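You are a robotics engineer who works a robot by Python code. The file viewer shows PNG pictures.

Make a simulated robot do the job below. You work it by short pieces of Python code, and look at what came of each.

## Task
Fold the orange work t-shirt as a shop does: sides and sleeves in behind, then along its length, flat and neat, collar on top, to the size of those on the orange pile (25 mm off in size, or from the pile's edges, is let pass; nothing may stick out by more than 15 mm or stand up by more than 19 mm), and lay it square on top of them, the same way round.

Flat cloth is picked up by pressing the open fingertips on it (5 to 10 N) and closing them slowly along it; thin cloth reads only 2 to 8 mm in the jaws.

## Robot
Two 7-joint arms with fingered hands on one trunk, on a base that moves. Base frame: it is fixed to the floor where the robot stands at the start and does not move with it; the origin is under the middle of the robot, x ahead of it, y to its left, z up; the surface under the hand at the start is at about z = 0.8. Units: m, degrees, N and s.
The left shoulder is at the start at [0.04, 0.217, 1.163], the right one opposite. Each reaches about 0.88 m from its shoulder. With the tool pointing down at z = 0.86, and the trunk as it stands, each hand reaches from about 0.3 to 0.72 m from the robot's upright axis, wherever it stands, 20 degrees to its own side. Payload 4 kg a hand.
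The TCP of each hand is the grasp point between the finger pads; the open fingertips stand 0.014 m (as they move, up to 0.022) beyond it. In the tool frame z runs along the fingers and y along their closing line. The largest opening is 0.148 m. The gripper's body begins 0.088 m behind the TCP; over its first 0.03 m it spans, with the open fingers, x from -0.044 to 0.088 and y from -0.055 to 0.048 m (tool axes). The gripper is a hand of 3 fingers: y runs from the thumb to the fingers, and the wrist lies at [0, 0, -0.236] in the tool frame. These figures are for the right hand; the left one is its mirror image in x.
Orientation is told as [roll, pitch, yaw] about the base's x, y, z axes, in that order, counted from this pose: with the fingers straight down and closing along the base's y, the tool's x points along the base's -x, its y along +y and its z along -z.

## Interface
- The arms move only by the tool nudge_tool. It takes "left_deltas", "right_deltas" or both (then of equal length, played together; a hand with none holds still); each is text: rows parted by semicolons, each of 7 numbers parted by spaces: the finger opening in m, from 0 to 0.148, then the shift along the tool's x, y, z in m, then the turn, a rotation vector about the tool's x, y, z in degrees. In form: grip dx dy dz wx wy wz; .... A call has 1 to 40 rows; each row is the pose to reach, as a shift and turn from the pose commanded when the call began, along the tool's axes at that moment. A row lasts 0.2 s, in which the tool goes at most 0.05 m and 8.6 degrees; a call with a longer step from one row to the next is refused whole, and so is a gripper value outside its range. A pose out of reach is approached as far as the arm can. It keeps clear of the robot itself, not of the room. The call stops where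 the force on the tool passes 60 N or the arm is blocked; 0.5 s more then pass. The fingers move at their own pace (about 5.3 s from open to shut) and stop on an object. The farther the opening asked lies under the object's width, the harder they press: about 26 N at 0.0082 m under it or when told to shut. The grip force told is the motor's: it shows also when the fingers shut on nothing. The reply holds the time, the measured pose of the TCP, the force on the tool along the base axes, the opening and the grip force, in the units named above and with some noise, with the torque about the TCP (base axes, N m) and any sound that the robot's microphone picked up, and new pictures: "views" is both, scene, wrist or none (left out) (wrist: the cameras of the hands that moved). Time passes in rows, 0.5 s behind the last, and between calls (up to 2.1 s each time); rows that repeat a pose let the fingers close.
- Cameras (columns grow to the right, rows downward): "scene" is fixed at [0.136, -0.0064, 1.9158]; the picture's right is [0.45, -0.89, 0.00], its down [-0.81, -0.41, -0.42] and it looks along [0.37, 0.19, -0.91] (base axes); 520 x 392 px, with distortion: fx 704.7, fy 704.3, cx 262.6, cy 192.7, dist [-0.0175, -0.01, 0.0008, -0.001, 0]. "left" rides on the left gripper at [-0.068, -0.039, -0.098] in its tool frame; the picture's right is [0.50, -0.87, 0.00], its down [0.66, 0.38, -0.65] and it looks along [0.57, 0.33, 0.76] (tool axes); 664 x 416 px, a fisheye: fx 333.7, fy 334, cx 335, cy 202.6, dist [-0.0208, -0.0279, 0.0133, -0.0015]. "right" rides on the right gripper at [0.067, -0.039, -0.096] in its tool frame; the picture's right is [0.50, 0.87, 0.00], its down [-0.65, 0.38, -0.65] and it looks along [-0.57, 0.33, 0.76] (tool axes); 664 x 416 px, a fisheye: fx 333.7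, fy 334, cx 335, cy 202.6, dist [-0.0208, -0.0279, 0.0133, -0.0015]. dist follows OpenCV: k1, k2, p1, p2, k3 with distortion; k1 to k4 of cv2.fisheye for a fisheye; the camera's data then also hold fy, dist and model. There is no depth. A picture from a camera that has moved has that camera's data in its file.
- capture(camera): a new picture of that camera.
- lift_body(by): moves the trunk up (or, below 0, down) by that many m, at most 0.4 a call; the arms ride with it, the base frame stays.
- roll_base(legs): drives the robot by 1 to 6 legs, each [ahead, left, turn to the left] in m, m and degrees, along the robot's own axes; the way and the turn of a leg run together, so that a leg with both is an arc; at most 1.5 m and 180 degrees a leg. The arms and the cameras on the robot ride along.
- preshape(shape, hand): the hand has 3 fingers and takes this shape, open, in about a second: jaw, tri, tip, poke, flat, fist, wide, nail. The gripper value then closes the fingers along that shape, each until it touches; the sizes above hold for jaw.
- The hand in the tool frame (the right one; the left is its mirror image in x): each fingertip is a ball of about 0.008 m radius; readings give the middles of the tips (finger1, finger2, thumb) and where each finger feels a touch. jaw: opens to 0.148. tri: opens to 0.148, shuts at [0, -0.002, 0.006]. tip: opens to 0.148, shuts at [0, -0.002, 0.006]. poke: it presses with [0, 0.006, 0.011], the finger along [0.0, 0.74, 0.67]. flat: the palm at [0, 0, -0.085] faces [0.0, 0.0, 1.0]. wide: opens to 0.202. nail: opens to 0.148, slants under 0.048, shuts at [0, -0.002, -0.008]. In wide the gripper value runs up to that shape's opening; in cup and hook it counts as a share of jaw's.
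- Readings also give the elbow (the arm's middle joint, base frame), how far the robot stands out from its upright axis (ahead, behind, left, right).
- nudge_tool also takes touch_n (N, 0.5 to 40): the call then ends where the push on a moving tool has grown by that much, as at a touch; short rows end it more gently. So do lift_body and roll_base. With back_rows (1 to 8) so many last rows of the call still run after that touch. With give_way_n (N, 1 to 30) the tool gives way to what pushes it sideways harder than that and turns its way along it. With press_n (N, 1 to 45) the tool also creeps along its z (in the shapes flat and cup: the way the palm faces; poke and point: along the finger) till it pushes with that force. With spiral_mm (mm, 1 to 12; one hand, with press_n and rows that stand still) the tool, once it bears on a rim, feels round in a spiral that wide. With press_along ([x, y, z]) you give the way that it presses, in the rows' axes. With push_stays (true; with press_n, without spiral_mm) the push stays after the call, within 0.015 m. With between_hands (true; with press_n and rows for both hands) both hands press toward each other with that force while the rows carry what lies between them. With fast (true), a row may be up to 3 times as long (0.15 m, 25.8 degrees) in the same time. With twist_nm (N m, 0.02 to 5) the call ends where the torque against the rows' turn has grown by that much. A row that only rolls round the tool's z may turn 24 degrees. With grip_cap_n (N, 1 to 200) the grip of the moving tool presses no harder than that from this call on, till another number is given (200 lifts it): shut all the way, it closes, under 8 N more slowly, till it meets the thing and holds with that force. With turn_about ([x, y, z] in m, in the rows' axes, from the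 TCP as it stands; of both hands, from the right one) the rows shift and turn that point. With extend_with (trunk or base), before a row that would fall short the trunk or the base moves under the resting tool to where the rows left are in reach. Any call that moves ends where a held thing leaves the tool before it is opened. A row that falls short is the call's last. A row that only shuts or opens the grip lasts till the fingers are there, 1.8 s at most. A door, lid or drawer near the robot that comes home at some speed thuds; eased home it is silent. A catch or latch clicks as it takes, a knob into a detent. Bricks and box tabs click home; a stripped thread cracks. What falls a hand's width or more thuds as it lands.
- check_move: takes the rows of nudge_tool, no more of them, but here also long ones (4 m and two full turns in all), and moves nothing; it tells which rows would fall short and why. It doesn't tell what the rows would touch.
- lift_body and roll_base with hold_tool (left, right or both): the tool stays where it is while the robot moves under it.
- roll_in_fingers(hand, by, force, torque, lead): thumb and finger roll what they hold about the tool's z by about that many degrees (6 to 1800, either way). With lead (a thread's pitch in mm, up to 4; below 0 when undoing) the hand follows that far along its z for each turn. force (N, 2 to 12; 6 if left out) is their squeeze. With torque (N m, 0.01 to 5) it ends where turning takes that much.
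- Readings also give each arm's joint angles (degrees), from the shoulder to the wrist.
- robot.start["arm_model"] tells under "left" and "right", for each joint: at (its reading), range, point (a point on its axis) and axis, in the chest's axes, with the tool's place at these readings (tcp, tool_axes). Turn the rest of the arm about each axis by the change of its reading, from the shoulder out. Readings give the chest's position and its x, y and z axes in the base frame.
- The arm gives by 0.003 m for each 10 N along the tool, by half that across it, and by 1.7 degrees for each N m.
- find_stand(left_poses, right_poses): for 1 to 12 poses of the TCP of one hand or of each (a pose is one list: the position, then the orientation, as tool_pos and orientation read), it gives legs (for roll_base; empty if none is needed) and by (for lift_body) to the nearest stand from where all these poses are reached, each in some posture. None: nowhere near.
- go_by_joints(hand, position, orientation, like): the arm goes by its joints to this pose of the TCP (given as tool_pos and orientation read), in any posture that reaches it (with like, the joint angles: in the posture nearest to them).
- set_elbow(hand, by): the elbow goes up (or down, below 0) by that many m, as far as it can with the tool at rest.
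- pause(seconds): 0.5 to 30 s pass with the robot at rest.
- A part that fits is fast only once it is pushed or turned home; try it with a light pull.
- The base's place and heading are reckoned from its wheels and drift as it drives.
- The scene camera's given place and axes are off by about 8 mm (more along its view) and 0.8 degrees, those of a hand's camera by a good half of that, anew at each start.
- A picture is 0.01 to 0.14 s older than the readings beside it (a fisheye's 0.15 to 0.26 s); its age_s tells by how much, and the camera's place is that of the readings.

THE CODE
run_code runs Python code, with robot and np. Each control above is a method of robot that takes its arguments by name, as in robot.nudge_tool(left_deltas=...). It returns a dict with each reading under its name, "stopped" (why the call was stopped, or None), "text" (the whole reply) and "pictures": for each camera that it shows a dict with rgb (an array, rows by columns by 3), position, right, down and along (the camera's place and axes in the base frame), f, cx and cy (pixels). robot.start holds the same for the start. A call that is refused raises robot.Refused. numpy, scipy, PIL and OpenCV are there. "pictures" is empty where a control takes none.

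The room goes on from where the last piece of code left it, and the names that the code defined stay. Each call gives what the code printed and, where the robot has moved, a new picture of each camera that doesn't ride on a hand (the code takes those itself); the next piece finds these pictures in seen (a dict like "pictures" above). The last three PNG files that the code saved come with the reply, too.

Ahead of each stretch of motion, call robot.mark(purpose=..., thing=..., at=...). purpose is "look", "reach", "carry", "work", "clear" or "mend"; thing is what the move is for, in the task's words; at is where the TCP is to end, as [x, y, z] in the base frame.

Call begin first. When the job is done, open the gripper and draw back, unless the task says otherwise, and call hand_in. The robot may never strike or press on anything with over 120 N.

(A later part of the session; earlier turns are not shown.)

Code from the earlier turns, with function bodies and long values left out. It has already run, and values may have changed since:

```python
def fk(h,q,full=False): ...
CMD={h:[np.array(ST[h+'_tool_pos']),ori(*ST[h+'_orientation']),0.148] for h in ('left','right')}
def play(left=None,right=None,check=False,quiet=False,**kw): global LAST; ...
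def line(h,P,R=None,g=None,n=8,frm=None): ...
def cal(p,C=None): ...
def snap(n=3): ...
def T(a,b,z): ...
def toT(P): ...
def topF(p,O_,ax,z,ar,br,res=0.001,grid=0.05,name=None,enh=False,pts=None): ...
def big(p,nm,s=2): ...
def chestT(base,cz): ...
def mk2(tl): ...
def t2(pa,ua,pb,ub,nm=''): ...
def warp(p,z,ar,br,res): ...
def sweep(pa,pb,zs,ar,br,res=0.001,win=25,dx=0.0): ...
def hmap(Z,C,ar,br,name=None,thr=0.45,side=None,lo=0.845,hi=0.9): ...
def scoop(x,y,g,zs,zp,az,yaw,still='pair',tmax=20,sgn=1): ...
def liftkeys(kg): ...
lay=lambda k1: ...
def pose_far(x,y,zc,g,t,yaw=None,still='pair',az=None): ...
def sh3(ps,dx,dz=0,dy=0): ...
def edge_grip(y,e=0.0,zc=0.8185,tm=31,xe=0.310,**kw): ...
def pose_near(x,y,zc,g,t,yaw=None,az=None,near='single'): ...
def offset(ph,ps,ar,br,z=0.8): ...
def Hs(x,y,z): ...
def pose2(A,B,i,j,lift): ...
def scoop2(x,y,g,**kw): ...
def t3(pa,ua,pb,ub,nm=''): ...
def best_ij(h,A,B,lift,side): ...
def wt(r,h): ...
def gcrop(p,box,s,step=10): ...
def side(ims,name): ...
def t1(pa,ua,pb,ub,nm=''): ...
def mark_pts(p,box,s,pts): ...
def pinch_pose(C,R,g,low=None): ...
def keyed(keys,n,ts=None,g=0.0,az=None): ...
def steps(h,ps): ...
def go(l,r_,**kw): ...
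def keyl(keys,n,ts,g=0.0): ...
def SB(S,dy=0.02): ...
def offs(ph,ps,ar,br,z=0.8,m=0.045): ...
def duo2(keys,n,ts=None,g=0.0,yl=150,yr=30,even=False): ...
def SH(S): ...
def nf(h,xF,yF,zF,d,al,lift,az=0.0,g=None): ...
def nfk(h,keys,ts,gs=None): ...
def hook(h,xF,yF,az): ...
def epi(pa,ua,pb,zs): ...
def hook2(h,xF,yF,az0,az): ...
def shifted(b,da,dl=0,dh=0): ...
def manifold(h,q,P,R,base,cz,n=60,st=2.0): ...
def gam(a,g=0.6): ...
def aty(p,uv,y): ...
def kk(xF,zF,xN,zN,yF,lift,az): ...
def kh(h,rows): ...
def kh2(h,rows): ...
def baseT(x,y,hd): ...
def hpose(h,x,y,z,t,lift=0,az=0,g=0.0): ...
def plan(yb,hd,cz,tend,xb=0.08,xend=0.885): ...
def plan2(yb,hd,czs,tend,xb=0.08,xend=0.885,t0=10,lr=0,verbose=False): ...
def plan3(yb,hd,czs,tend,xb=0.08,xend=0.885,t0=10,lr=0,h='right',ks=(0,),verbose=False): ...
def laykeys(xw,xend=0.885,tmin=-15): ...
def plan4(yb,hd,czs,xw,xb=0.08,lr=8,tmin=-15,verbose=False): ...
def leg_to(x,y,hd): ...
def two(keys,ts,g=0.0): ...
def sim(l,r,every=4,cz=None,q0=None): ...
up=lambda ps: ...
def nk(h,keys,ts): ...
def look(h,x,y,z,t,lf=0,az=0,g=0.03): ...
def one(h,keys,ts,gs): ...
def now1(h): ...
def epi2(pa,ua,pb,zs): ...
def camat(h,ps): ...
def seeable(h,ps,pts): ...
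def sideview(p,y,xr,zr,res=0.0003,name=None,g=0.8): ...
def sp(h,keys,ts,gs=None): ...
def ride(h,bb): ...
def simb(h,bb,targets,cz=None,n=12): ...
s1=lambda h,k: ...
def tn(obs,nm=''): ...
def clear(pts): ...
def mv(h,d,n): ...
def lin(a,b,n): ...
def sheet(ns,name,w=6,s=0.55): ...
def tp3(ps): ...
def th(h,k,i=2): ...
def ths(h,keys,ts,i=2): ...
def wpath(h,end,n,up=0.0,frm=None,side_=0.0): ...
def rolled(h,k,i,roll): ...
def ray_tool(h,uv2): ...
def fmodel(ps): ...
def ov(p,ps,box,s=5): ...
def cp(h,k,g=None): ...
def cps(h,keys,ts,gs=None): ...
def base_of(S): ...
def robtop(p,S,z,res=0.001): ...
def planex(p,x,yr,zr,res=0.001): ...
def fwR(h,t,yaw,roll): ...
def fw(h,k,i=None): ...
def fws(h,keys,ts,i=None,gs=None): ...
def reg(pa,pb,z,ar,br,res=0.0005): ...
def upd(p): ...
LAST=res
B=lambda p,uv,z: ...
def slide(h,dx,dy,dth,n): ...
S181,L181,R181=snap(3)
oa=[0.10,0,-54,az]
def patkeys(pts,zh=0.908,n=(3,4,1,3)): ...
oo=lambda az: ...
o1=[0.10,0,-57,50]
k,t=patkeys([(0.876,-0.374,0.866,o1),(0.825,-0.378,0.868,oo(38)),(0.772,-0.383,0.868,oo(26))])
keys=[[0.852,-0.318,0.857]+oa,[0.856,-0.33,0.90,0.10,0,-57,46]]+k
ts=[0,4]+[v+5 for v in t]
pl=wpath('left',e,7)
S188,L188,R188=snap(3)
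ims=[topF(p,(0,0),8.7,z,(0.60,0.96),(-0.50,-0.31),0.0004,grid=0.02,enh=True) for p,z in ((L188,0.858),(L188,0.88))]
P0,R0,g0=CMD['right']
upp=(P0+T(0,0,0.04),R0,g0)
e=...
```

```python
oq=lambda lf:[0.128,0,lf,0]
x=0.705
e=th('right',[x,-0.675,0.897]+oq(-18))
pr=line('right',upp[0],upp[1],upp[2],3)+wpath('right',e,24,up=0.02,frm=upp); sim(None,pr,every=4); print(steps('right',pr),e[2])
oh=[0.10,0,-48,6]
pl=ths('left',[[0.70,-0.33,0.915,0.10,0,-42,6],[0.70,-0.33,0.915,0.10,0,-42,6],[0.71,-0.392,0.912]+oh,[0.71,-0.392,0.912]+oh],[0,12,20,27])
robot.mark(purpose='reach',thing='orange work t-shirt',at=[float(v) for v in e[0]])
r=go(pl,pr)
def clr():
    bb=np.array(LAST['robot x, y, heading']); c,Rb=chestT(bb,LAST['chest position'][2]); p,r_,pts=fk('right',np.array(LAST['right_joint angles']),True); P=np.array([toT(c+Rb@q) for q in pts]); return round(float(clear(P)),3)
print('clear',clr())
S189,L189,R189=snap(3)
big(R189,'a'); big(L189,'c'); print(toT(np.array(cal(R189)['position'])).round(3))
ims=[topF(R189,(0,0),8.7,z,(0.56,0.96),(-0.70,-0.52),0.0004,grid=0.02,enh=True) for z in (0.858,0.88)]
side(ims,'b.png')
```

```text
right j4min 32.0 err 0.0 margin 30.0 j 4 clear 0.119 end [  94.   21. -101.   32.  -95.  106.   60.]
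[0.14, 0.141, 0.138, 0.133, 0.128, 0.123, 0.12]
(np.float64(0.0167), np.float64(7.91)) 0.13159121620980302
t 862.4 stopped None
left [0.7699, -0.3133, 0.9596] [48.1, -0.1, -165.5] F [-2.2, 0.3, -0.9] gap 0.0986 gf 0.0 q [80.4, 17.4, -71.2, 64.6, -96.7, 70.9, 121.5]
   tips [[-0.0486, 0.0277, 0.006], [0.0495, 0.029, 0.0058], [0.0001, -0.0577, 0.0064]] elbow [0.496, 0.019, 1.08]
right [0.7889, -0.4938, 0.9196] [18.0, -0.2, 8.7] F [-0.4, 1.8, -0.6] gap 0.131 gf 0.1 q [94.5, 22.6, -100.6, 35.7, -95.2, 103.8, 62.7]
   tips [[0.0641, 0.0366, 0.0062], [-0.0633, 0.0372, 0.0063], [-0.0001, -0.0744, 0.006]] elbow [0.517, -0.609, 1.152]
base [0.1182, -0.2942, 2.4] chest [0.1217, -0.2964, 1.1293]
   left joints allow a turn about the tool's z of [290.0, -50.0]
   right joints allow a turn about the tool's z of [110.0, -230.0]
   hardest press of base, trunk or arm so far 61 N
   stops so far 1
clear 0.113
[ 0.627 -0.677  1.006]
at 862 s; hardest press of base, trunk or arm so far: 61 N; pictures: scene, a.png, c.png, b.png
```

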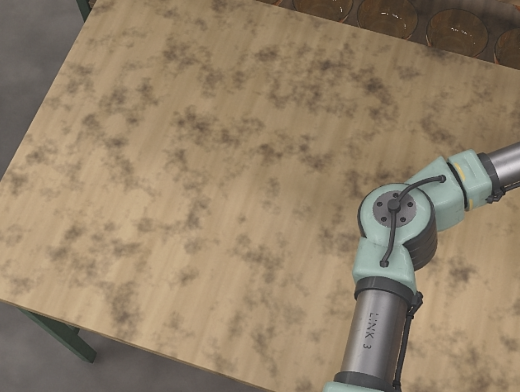

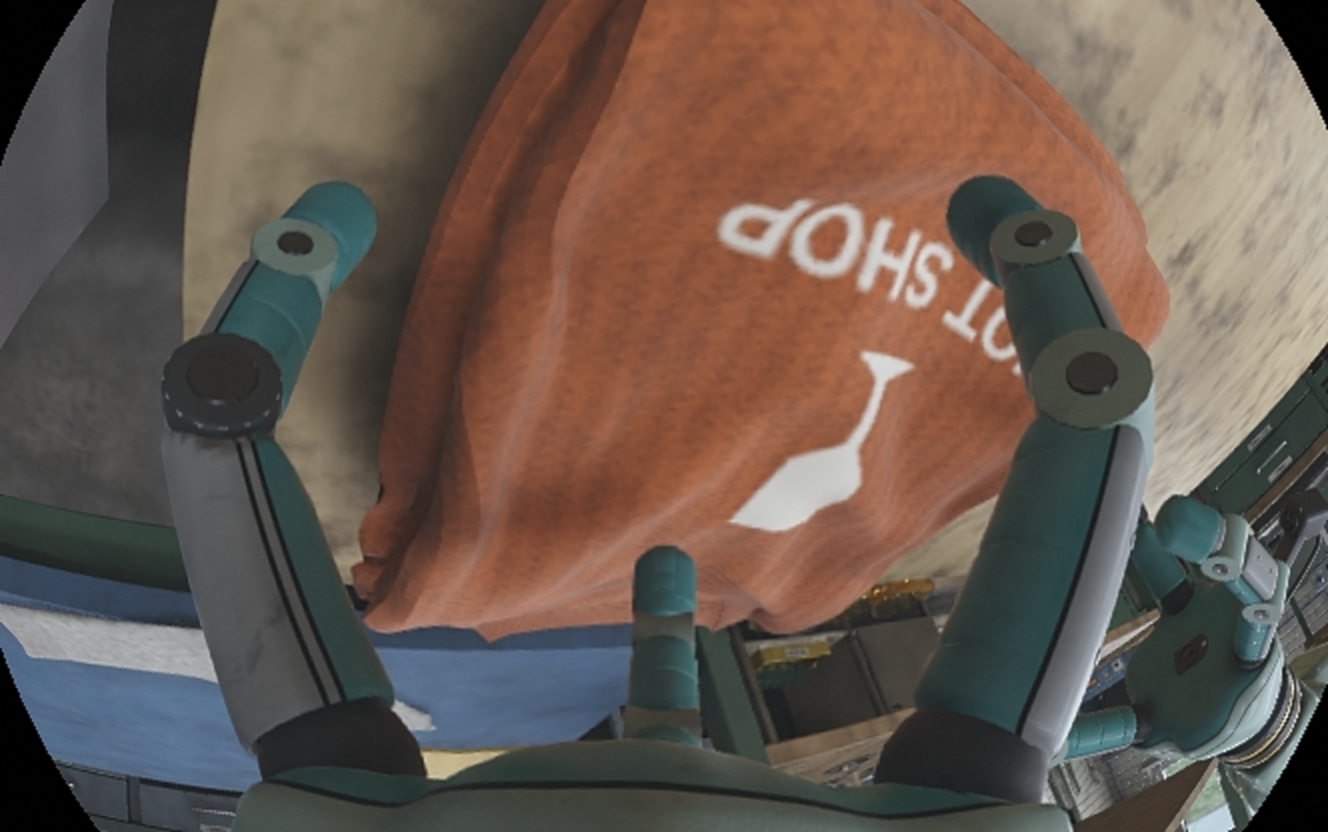

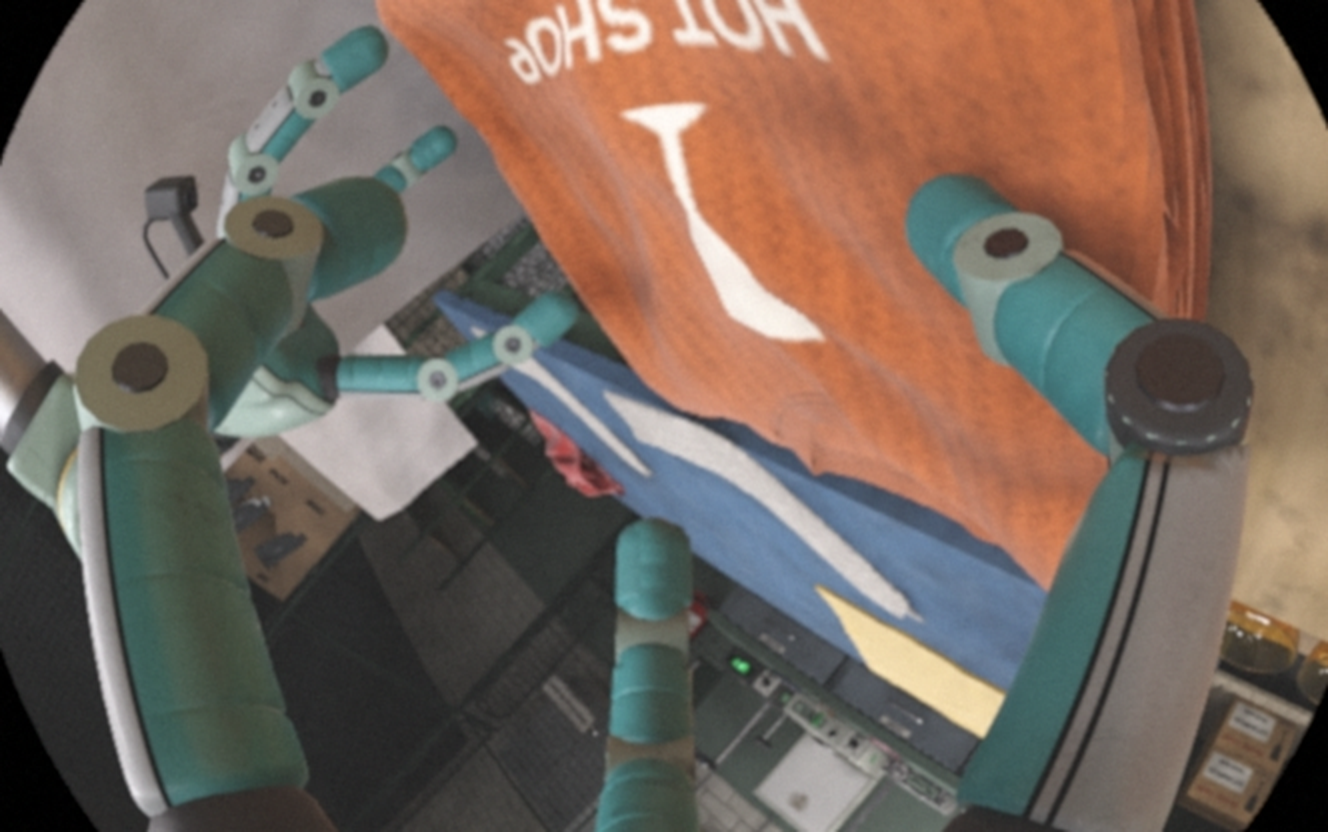

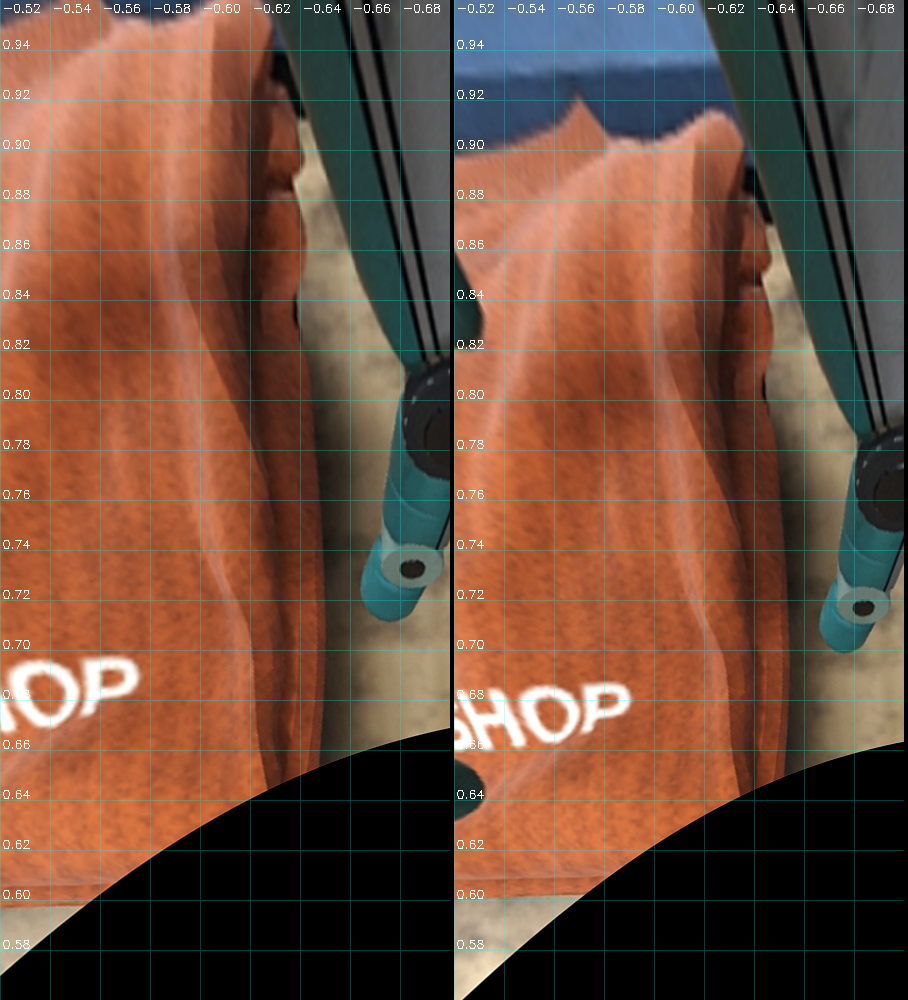

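```python
pl=ths('left',[[0.71,-0.392,0.912]+oh,[0.71,-0.392,0.867]+oh],[0,6])
pr=ths('right',[[x,-0.675,0.897]+oq(-18),[x,-0.667,0.857]+oq(-19.5)],[0,6])
robot.mark(purpose='work',thing='orange work t-shirt',at=[float(v) for v in pl[-1][0]])
r=go(pl,pr,quiet=True); print(r['left_ft_force'],r['right_ft_force'],clr())
dnl=(CMD['left'][1].T@np.array([0,0,-1.])).round(3).tolist()
r=play([tuple(CMD['left'])]*2,None,press_n=8,press_along=dnl,push_stays=True,quiet=True); print(r['left_ft_force'],tp3(CMD['left'])[2].round(3))
pt=ths('right',[[x,-0.667,0.857]+oq(-19.5),[x,-0.656,0.855]+oq(-22),[x,-0.645,0.862]+oq(-24),[x,-0.633,0.869]+oq(-27),[x,-0.616,0.872]+oq(-31),[x,-0.594,0.873]+oq(-35)],[0,3,6,9,13,19]); sim(None,pt,every=3)
robot.mark(purpose='work',thing='orange work t-shirt',at=[float(v) for v in pt[-1][0]])
r=go(None,pt,touch_n=5)
print(tp3(CMD['right']).round(3),clr())
S190,L190,R190=snap(3)
big(R190,'a'); big(L190,'c'); print(toT(np.array(cal(R190)['position'])).round(3))
ims=[topF(p,(0,0),8.7,0.858,(0.60,0.96),(-0.70,-0.52),0.0004,grid=0.02,enh=True) for p in (R189,R190)]
side(ims,'b.png')
```

```text
[-2.0, 0.4, 10.6] [-0.5, 2.0, -0.5] 0.117
[-0.3, -1.5, 10.7] [ 0.71  -0.393  0.875]
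right j4min 32.0 err 0.0 margin 30.0 j 4 clear 0.118 end [ 89.  21. -92.  34. -86. 102.  62.]
[0.119, 0.119, 0.119, 0.118, 0.118, 0.119, 0.12]
t 870.8 stopped None
left [0.77, -0.3137, 0.9219] [47.9, 0.1, -165.5] F [-1.8, -0.2, 7.3] gap 0.0988 gf 0.0 q [76.9, 16.9, -71.6, 63.4, -97.0, 68.2, 119.7]
   tips [[-0.0486, 0.0277, 0.006], [0.0495, 0.029, 0.0058], [0.0005, -0.0566, 0.0057]] elbow [0.493, 0.016, 1.059]
right [0.7785, -0.4257, 0.9206] [34.9, -0.3, 8.9] F [-0.4, 3.5, -1.5] gap 0.131 gf 0.1 q [89.3, 22.4, -91.3, 36.2, -85.9, 101.3, 63.4]
   tips [[0.0641, 0.0366, 0.0062], [-0.0633, 0.0372, 0.0063], [-0.0001, -0.0744, 0.006]] elbow [0.518, -0.607, 1.125]
base [0.1182, -0.2942, 2.4] chest [0.1206, -0.2966, 1.1294]
   left_still pressing with 8
   right joints allow a turn about the tool's z of [110.0, -230.0]
   hardest press of base, trunk or arm so far 61 N
   stops so far 1
[[ 0.641 -0.503  0.937]
 [ 0.769 -0.503  0.937]
 [ 0.705 -0.594  0.873]] 0.116
[ 0.628 -0.631  0.983]
at 872 s; hardest press of base, trunk or arm so far: 61 N; pictures: scene, a.png, c.png, b.png
```

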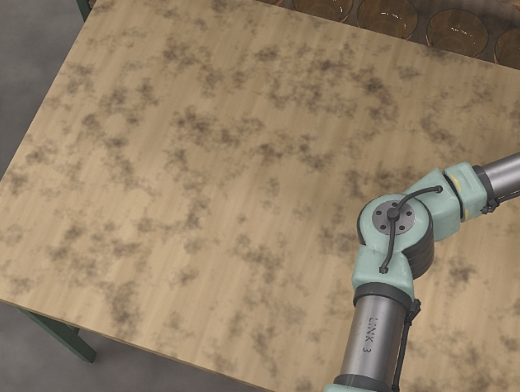

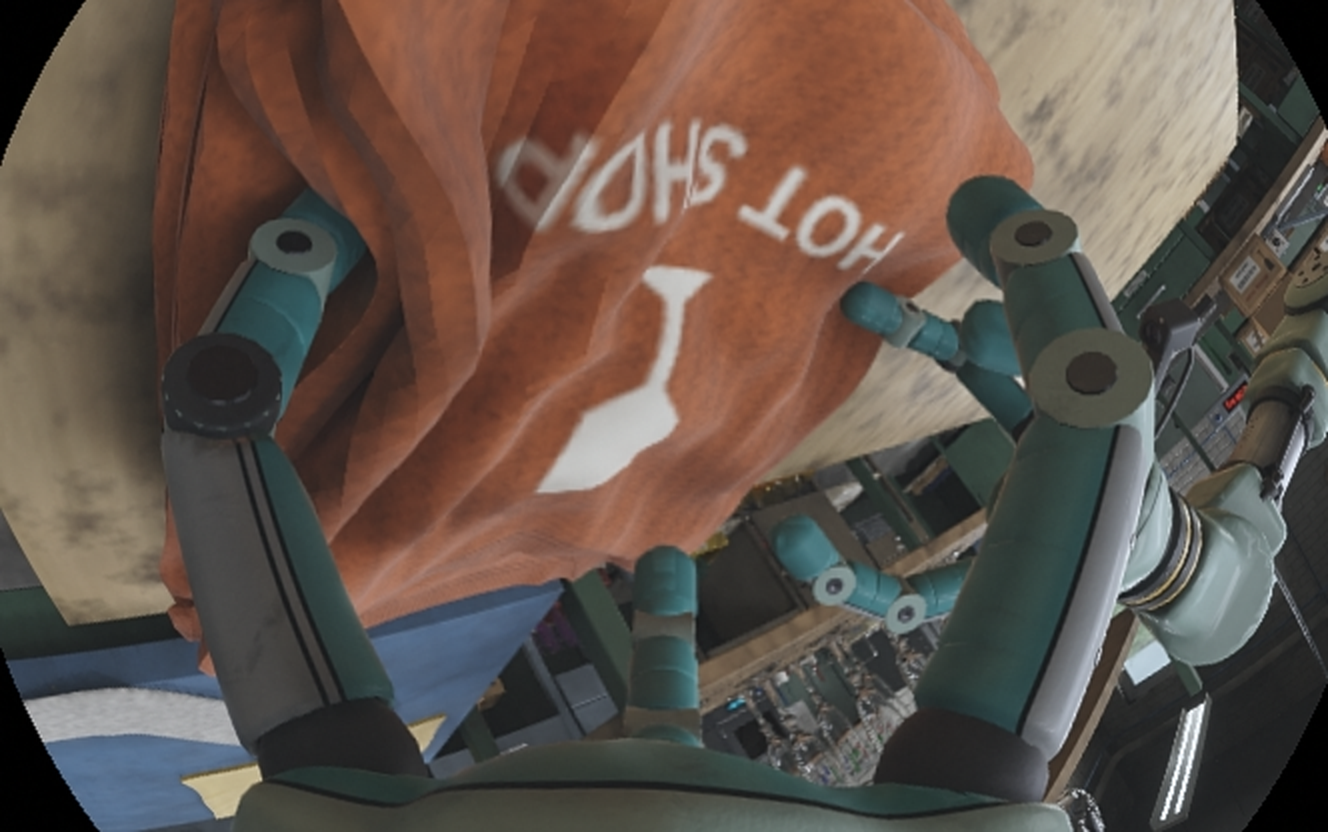

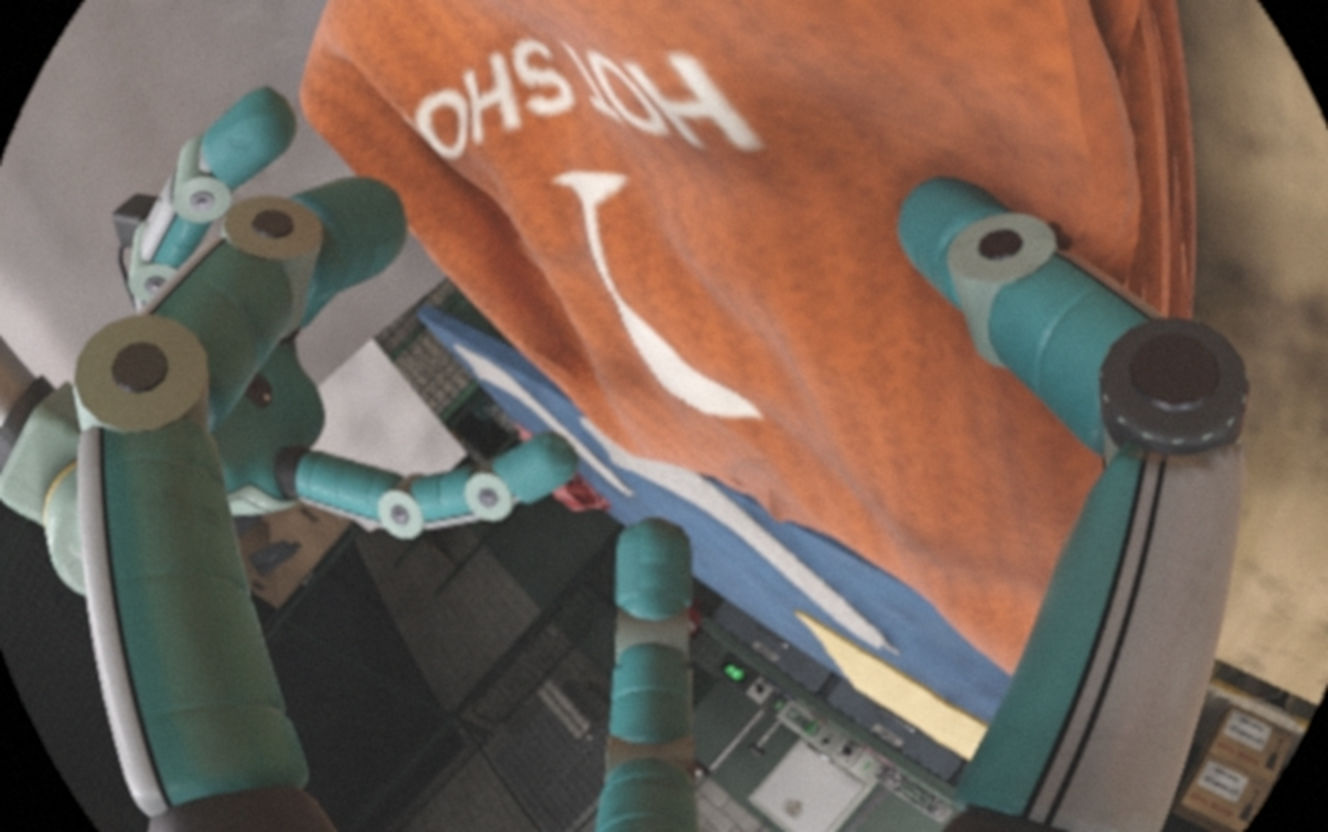

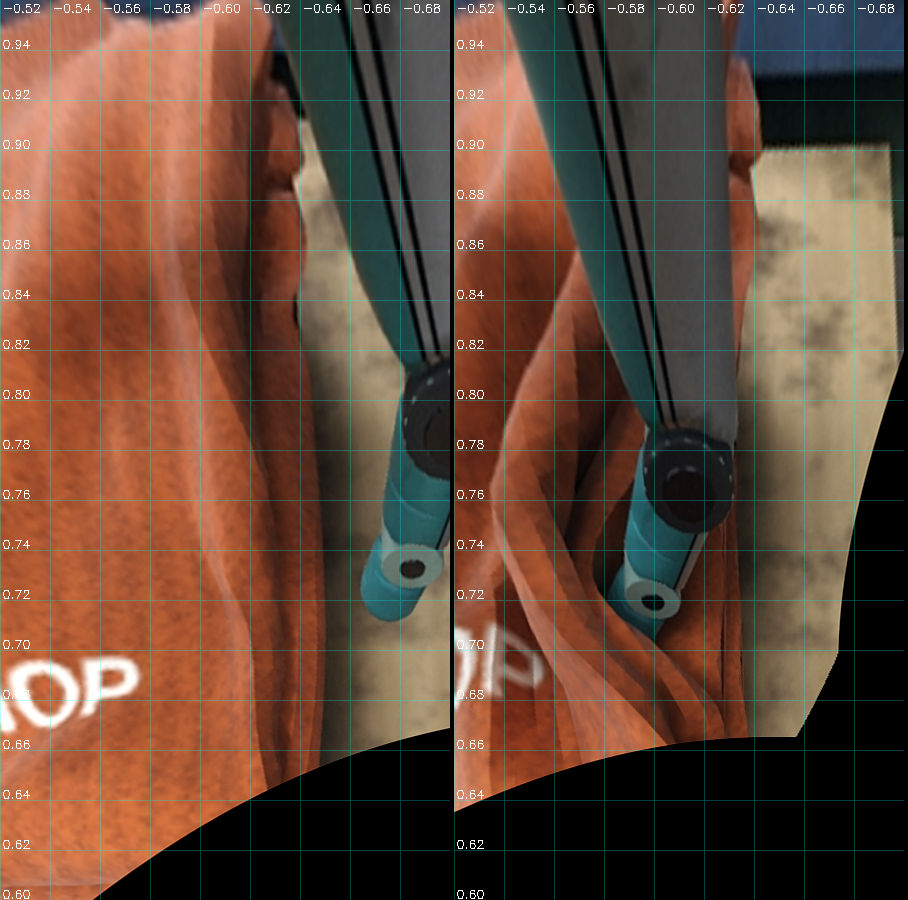

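```python
pt=ths('right',[[x,-0.594,0.873]+oq(-35),[x,-0.612,0.871]+oq(-31),[x,-0.642,0.874]+oq(-24),[x,-0.665,0.892]+oq(-18)],[0,3,7,11]); sim(None,pt,every=3)
robot.mark(purpose='clear',thing='orange work t-shirt',at=[float(v) for v in pt[-1][0]])
r=go(None,pt)
print(clr())
S191,L191,R191=snap(3)
big(R191,'a'); big(L191,'c'); print(toT(np.array(cal(R191)['position'])).round(3))
ims=[topF(p,(0,0),8.7,0.858,(0.60,0.96),(-0.70,-0.52),0.0004,grid=0.02,enh=True) for p in (R189,R191)]
side(ims,'b.png')
```

```text
right j4min 34.0 err 0.0 margin 32.0 j 4 clear 0.12 end [  94.   21. -101.   34.  -95.  104.   63.]
[0.12, 0.12, 0.12, 0.121]
t 874.7 stopped None
left [0.77, -0.3136, 0.922] [47.9, 0.1, -165.5] F [-1.6, -0.4, 7.6] gap 0.0988 gf 0.0 q [76.9, 16.9, -71.6, 63.4, -97.0, 68.2, 119.7]
   tips [[-0.0486, 0.0277, 0.006], [0.0495, 0.029, 0.0058], [0.0005, -0.0566, 0.0057]] elbow [0.493, 0.016, 1.059]
right [0.7874, -0.484, 0.9207] [18.1, -0.1, 8.9] F [-0.3, 2.6, -0.8] gap 0.1313 gf 0.0 q [94.5, 22.0, -100.4, 36.3, -95.0, 103.5, 64.0]
   tips [[0.0641, 0.0366, 0.0062], [-0.0633, 0.0372, 0.0063], [-0.0001, -0.0744, 0.006]] elbow [0.518, -0.605, 1.152]
base [0.1182, -0.2942, 2.4] chest [0.1206, -0.2965, 1.1294]
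   left_still pressing with 8
   right joints allow a turn about the tool's z of [110.0, -230.0]
   hardest press of base, trunk or arm so far 61 N
   stops so far 1
0.119
[ 0.628 -0.668  1.008]
at 876 s; hardest press of base, trunk or arm so far: 61 N; pictures: scene, a.png, c.png, b.png
```

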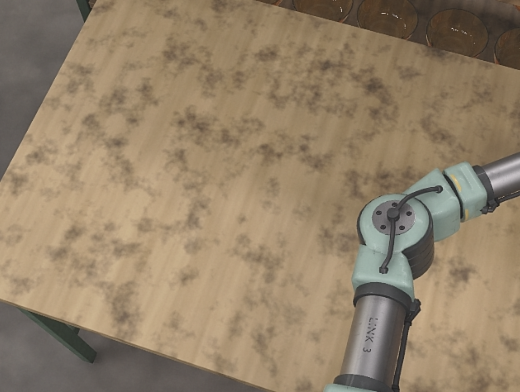

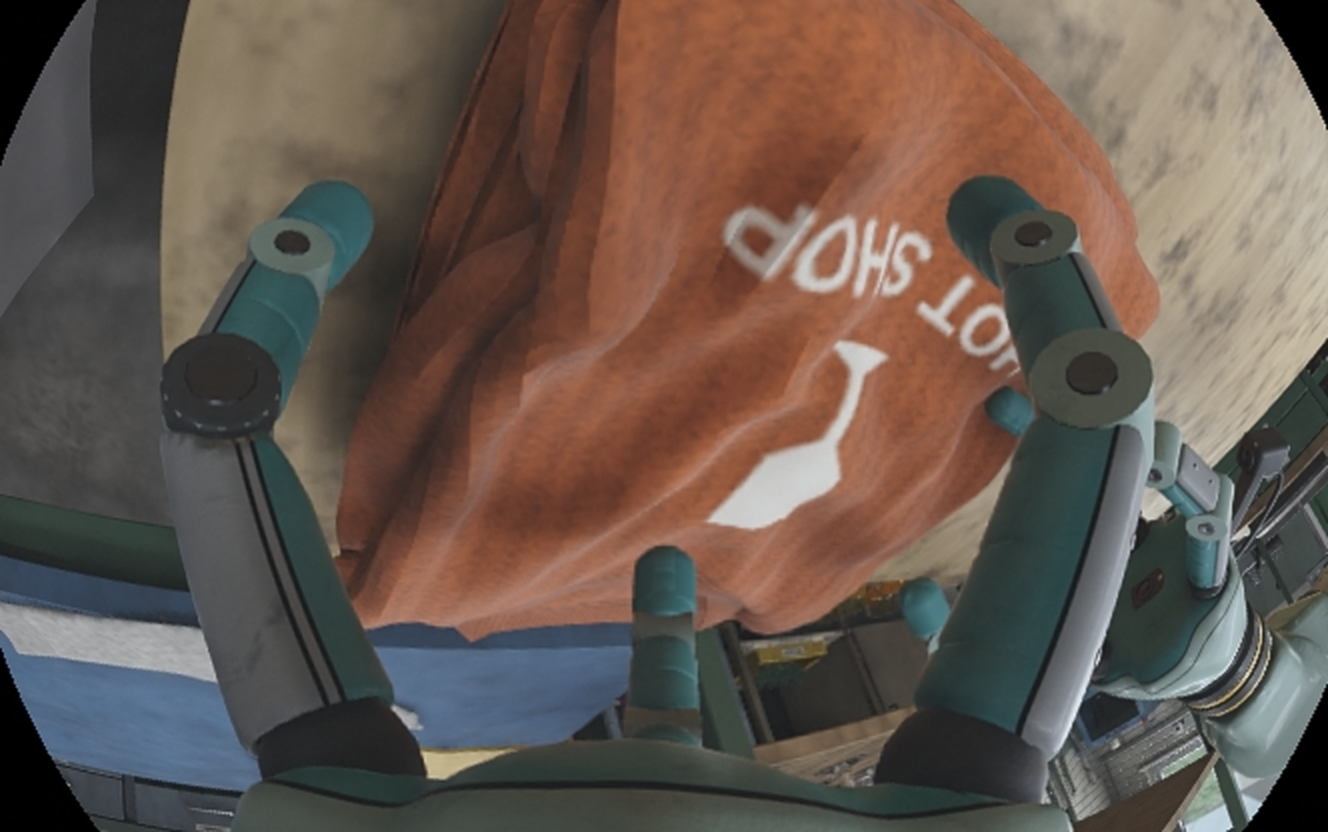

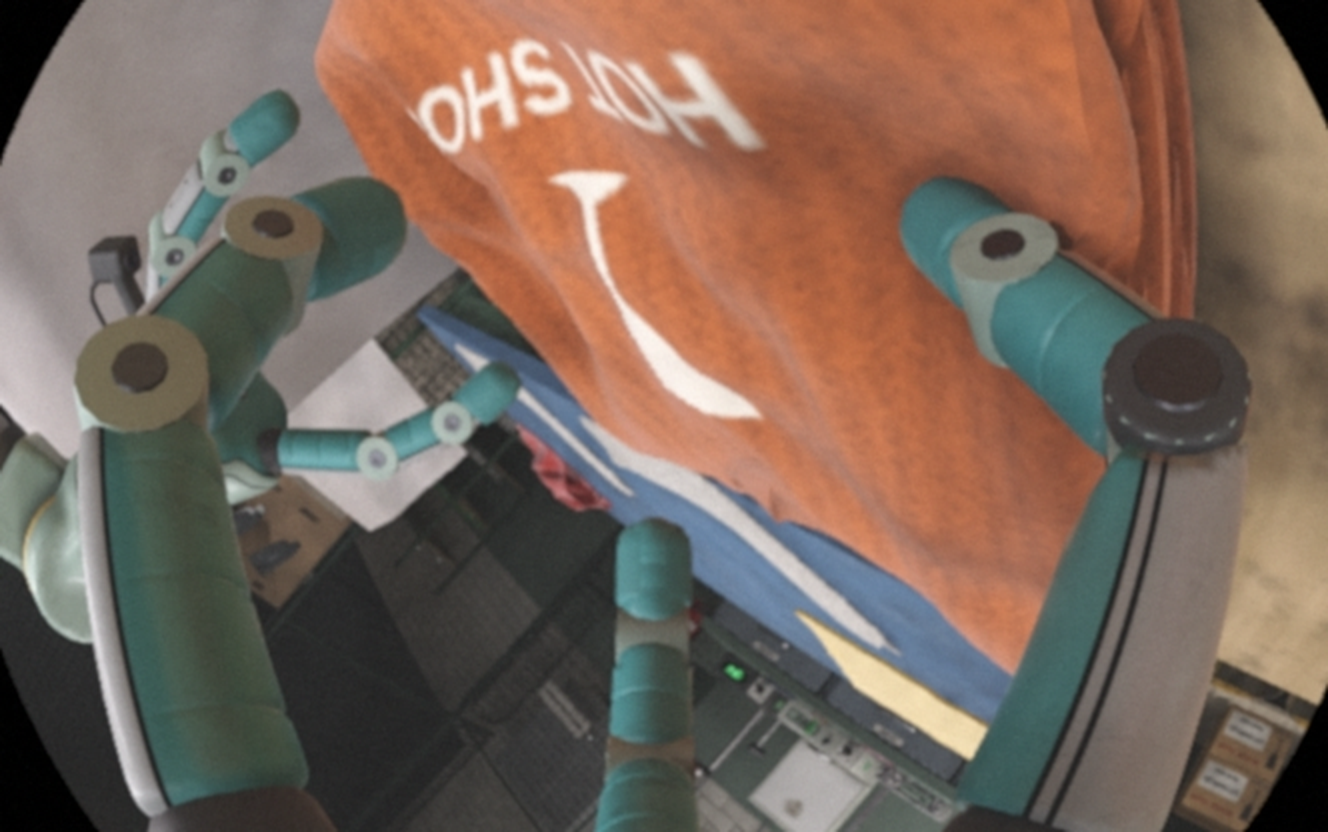

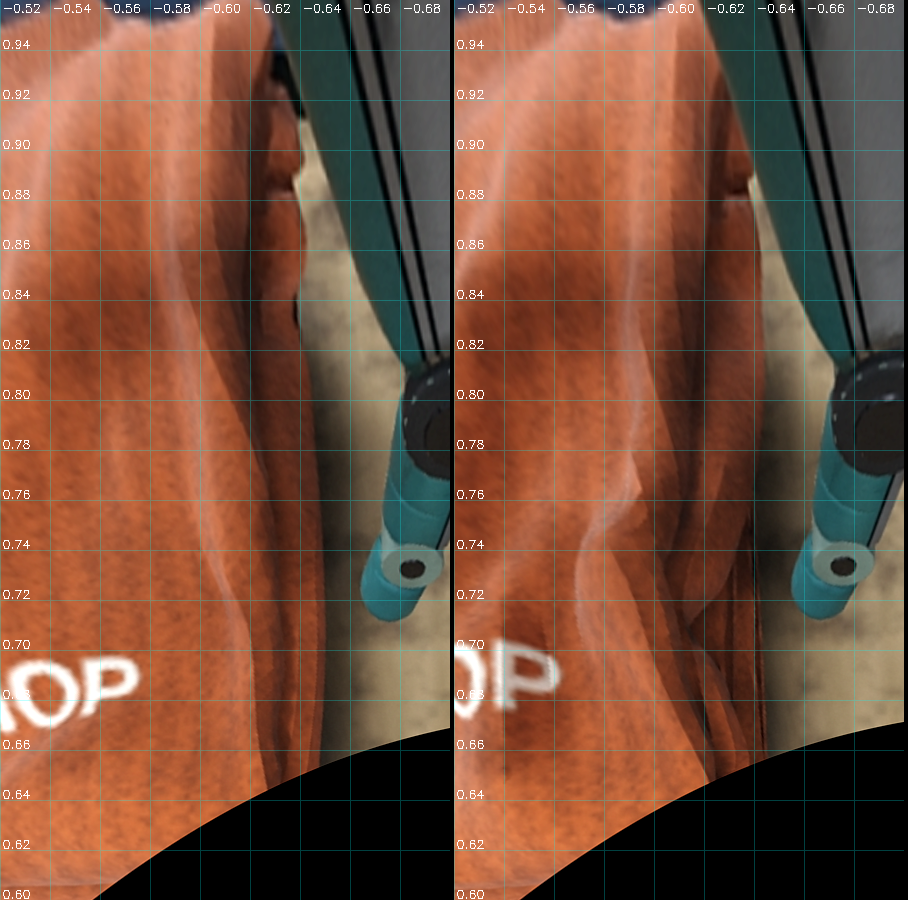

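```python
x=0.708
pt=ths('right',[[0.705,-0.665,0.892]+oq(-18),[x,-0.645,0.922]+oq(-18),[x,-0.60,0.928]+oq(-19),[x,-0.585,0.905]+oq(-20),[x,-0.585,0.877]+oq(-20)],[0,3,6,9,14]); sim(None,pt,every=3)
robot.mark(purpose='work',thing='orange work t-shirt',at=[float(v) for v in pt[-1][0]])
r=go(None,pt,quiet=True); print(r['right_ft_force'])
dn=(CMD['right'][1].T@np.array([0,0,-1.])).round(3).tolist()
pr=[tuple(CMD['right'])]*2+slide('right',0.0,-0.02,0,6)
r=go(None,pr,press_n=4,press_along=dn)
print(tp3(CMD['right']).round(3),clr())
S192,L192,R192=snap(3)
big(R192,'a'); big(L192,'c'); print(toT(np.array(cal(R192)['position'])).round(3))
ims=[topF(p,(0,0),8.7,0.865,(0.60,0.96),(-0.70,-0.52),0.0004,grid=0.02,enh=True) for p in (R191,R192)]
side(ims,'b.png')
```

```text
right j4min 33.0 err 0.0 margin 31.0 j 4 clear 0.126 end [ 92.  18. -97.  41. -94.  98.  75.]
[0.126, 0.142, 0.158, 0.159, 0.159]
[-1.1, 2.6, -0.2]
t 881.4 stopped None
left [0.7696, -0.3131, 0.922] [48.1, 0.2, -165.5] F [-0.8, -0.6, 7.4] gap 0.0986 gf 0.0 q [76.9, 16.9, -71.6, 63.4, -97.0, 68.1, 119.6]
   tips [[-0.0486, 0.0277, 0.006], [0.0495, 0.029, 0.0058], [0.0005, -0.0566, 0.0057]] elbow [0.493, 0.016, 1.058]
right [0.7809, -0.4229, 0.9047] [19.9, -0.2, 8.9] F [-2.2, 5.6, 3.8] gap 0.1313 gf 0.0 q [92.3, 19.4, -97.7, 41.3, -94.2, 98.3, 73.2]
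   tips [[0.0641, 0.0366, 0.0062], [-0.0633, 0.0372, 0.0063], [-0.0001, -0.0744, 0.006]] elbow [0.522, -0.589, 1.141]
base [0.1182, -0.2942, 2.4] chest [0.12, -0.2957, 1.1294]
   left_still pressing with 8
   right joints allow a turn about the tool's z of [100.0, -240.0]
   hardest press of base, trunk or arm so far 61 N
   stops so far 1
[[ 0.644 -0.5    0.911]
 [ 0.772 -0.499  0.912]
 [ 0.708 -0.604  0.874]] 0.147
[ 0.631 -0.609  0.99 ]
at 882 s; hardest press of base, trunk or arm so far: 61 N; pictures: scene, a.png, c.png, b.png
```

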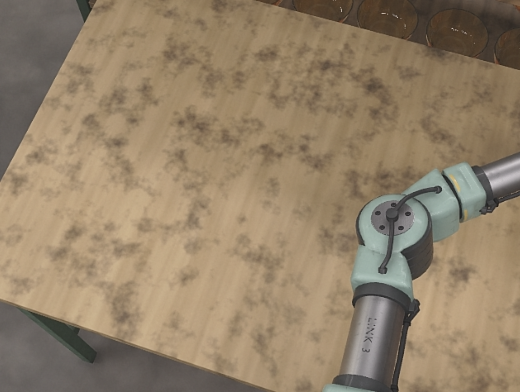

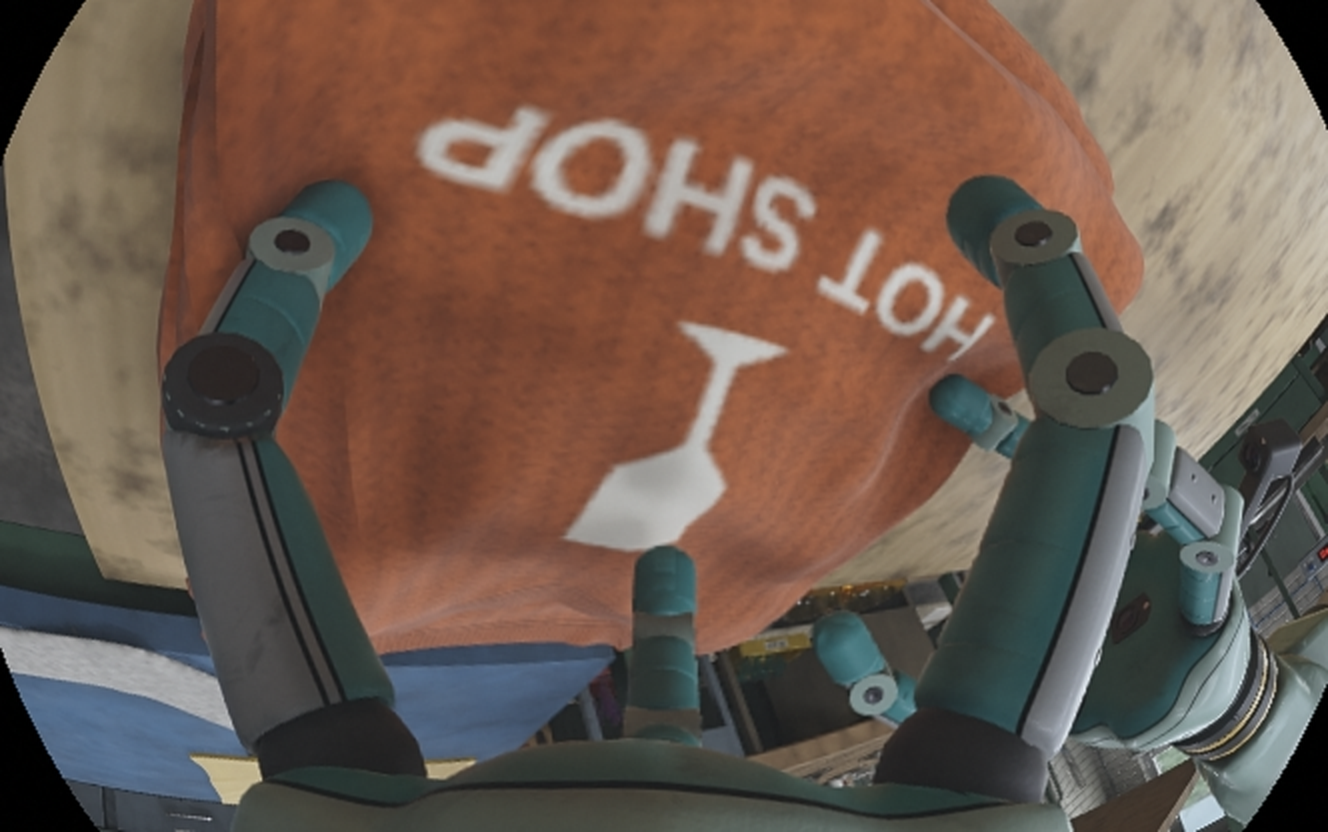

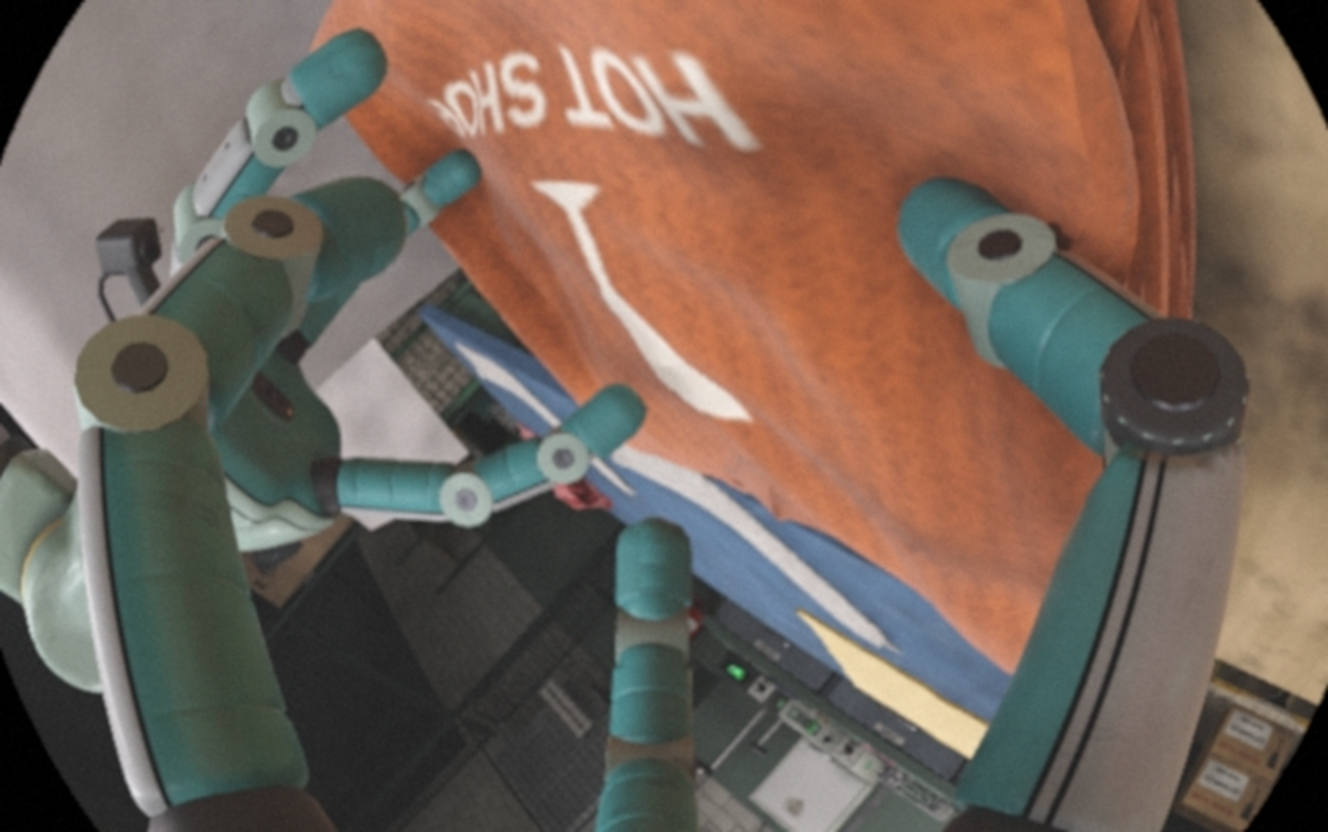

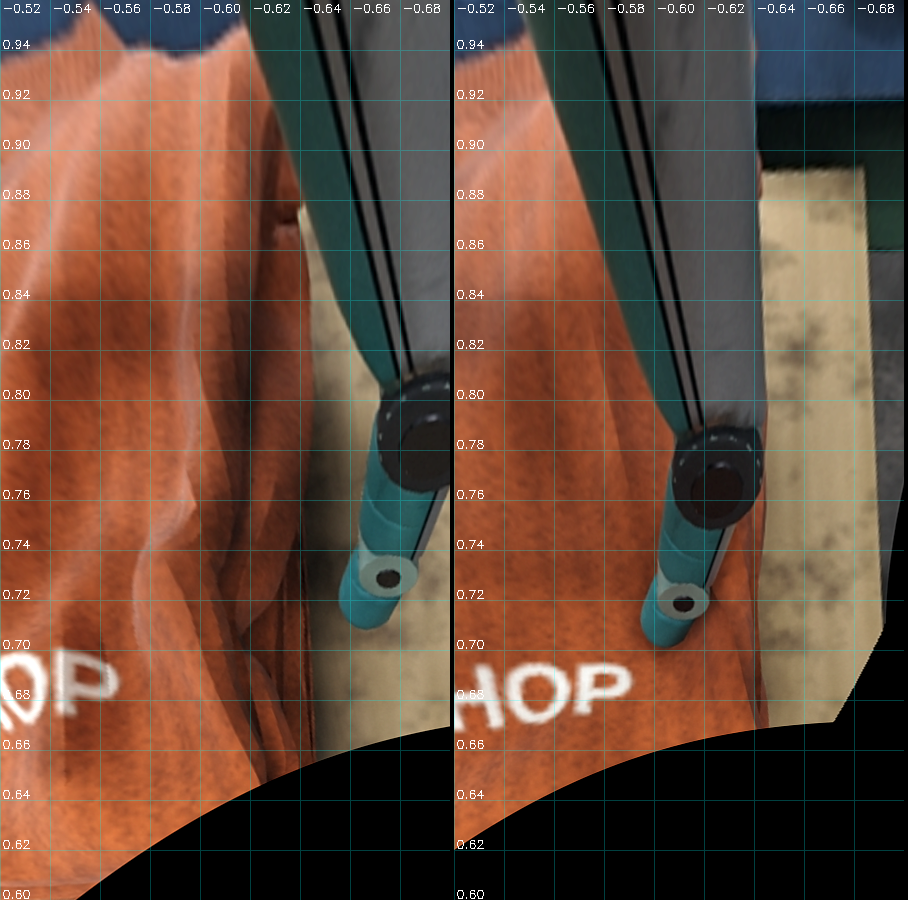

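```python
P0,R0,g0=CMD['right']; upp=(P0+T(0,0,0.035),R0,g0)
e=fw('right',[0.745,-0.635,0.935,0.125,29,-3,152],1)
pr=line('right',upp[0],upp[1],upp[2],3)+wpath('right',e,24,up=0.015,frm=upp); sim(None,pr,every=3); print(steps('right',pr),min(tp3(p)[:,2].min() for p in pr[3:]))
robot.mark(purpose='reach',thing='orange work t-shirt',at=[float(v) for v in e[0]])
r=go(None,pr)
print(clr())
S193,L193,R193=snap(3)
big(R193,'a'); print(toT(np.array(cal(R193)['position'])).round(3))
ims=[topF(p,(0,0),8.7,0.86,(0.57,0.96),(-0.68,-0.48),0.0004,grid=0.02,enh=True) for p in (R181,R193)]
side(ims,'b.png')
```

```text
right j4min 40.0 err 0.0 margin 37.0 j 3 clear 0.127 end [ 100.   23. -106.   49. -105.   71.  -58.]
[0.148, 0.149, 0.147, 0.145, 0.143, 0.14, 0.136, 0.132, 0.128]
(np.float64(0.0146), np.float64(8.07)) 0.9103331216280115
t 889.1 stopped None
left [0.7696, -0.3136, 0.9218] [47.9, 0.2, -165.5] F [-1.7, 0.3, 8.4] gap 0.0988 gf 0.0 q [76.9, 17.0, -71.6, 63.6, -97.0, 68.2, 119.8]
   tips [[-0.0486, 0.0277, 0.006], [0.0495, 0.029, 0.0058], [0.0005, -0.0566, 0.0057]] elbow [0.493, 0.016, 1.058]
right [0.8907, -0.5096, 0.9716] [-14.7, 25.3, 154.0] F [-1.0, -1.9, 0.8] gap 0.1246 gf 0.0 q [100.9, 24.0, -106.7, 50.0, -105.7, 70.7, -56.9]
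   tips [[0.0615, 0.0348, 0.0059], [-0.0615, 0.0362, 0.0049], [0.0009, -0.0703, 0.0059]] elbow [0.51, -0.619, 1.187]
base [0.1182, -0.2942, 2.4] chest [0.1206, -0.2964, 1.1294]
   left_still pressing with 8
   right joints allow a turn about the tool's z of [240.0, -110.0]
   hardest press of base, trunk or arm so far 61 N
   stops so far 1
0.125
[ 0.83  -0.642  1.105]
at 890 s; hardest press of base, trunk or arm so far: 61 N; pictures: scene, a.png, b.png
```

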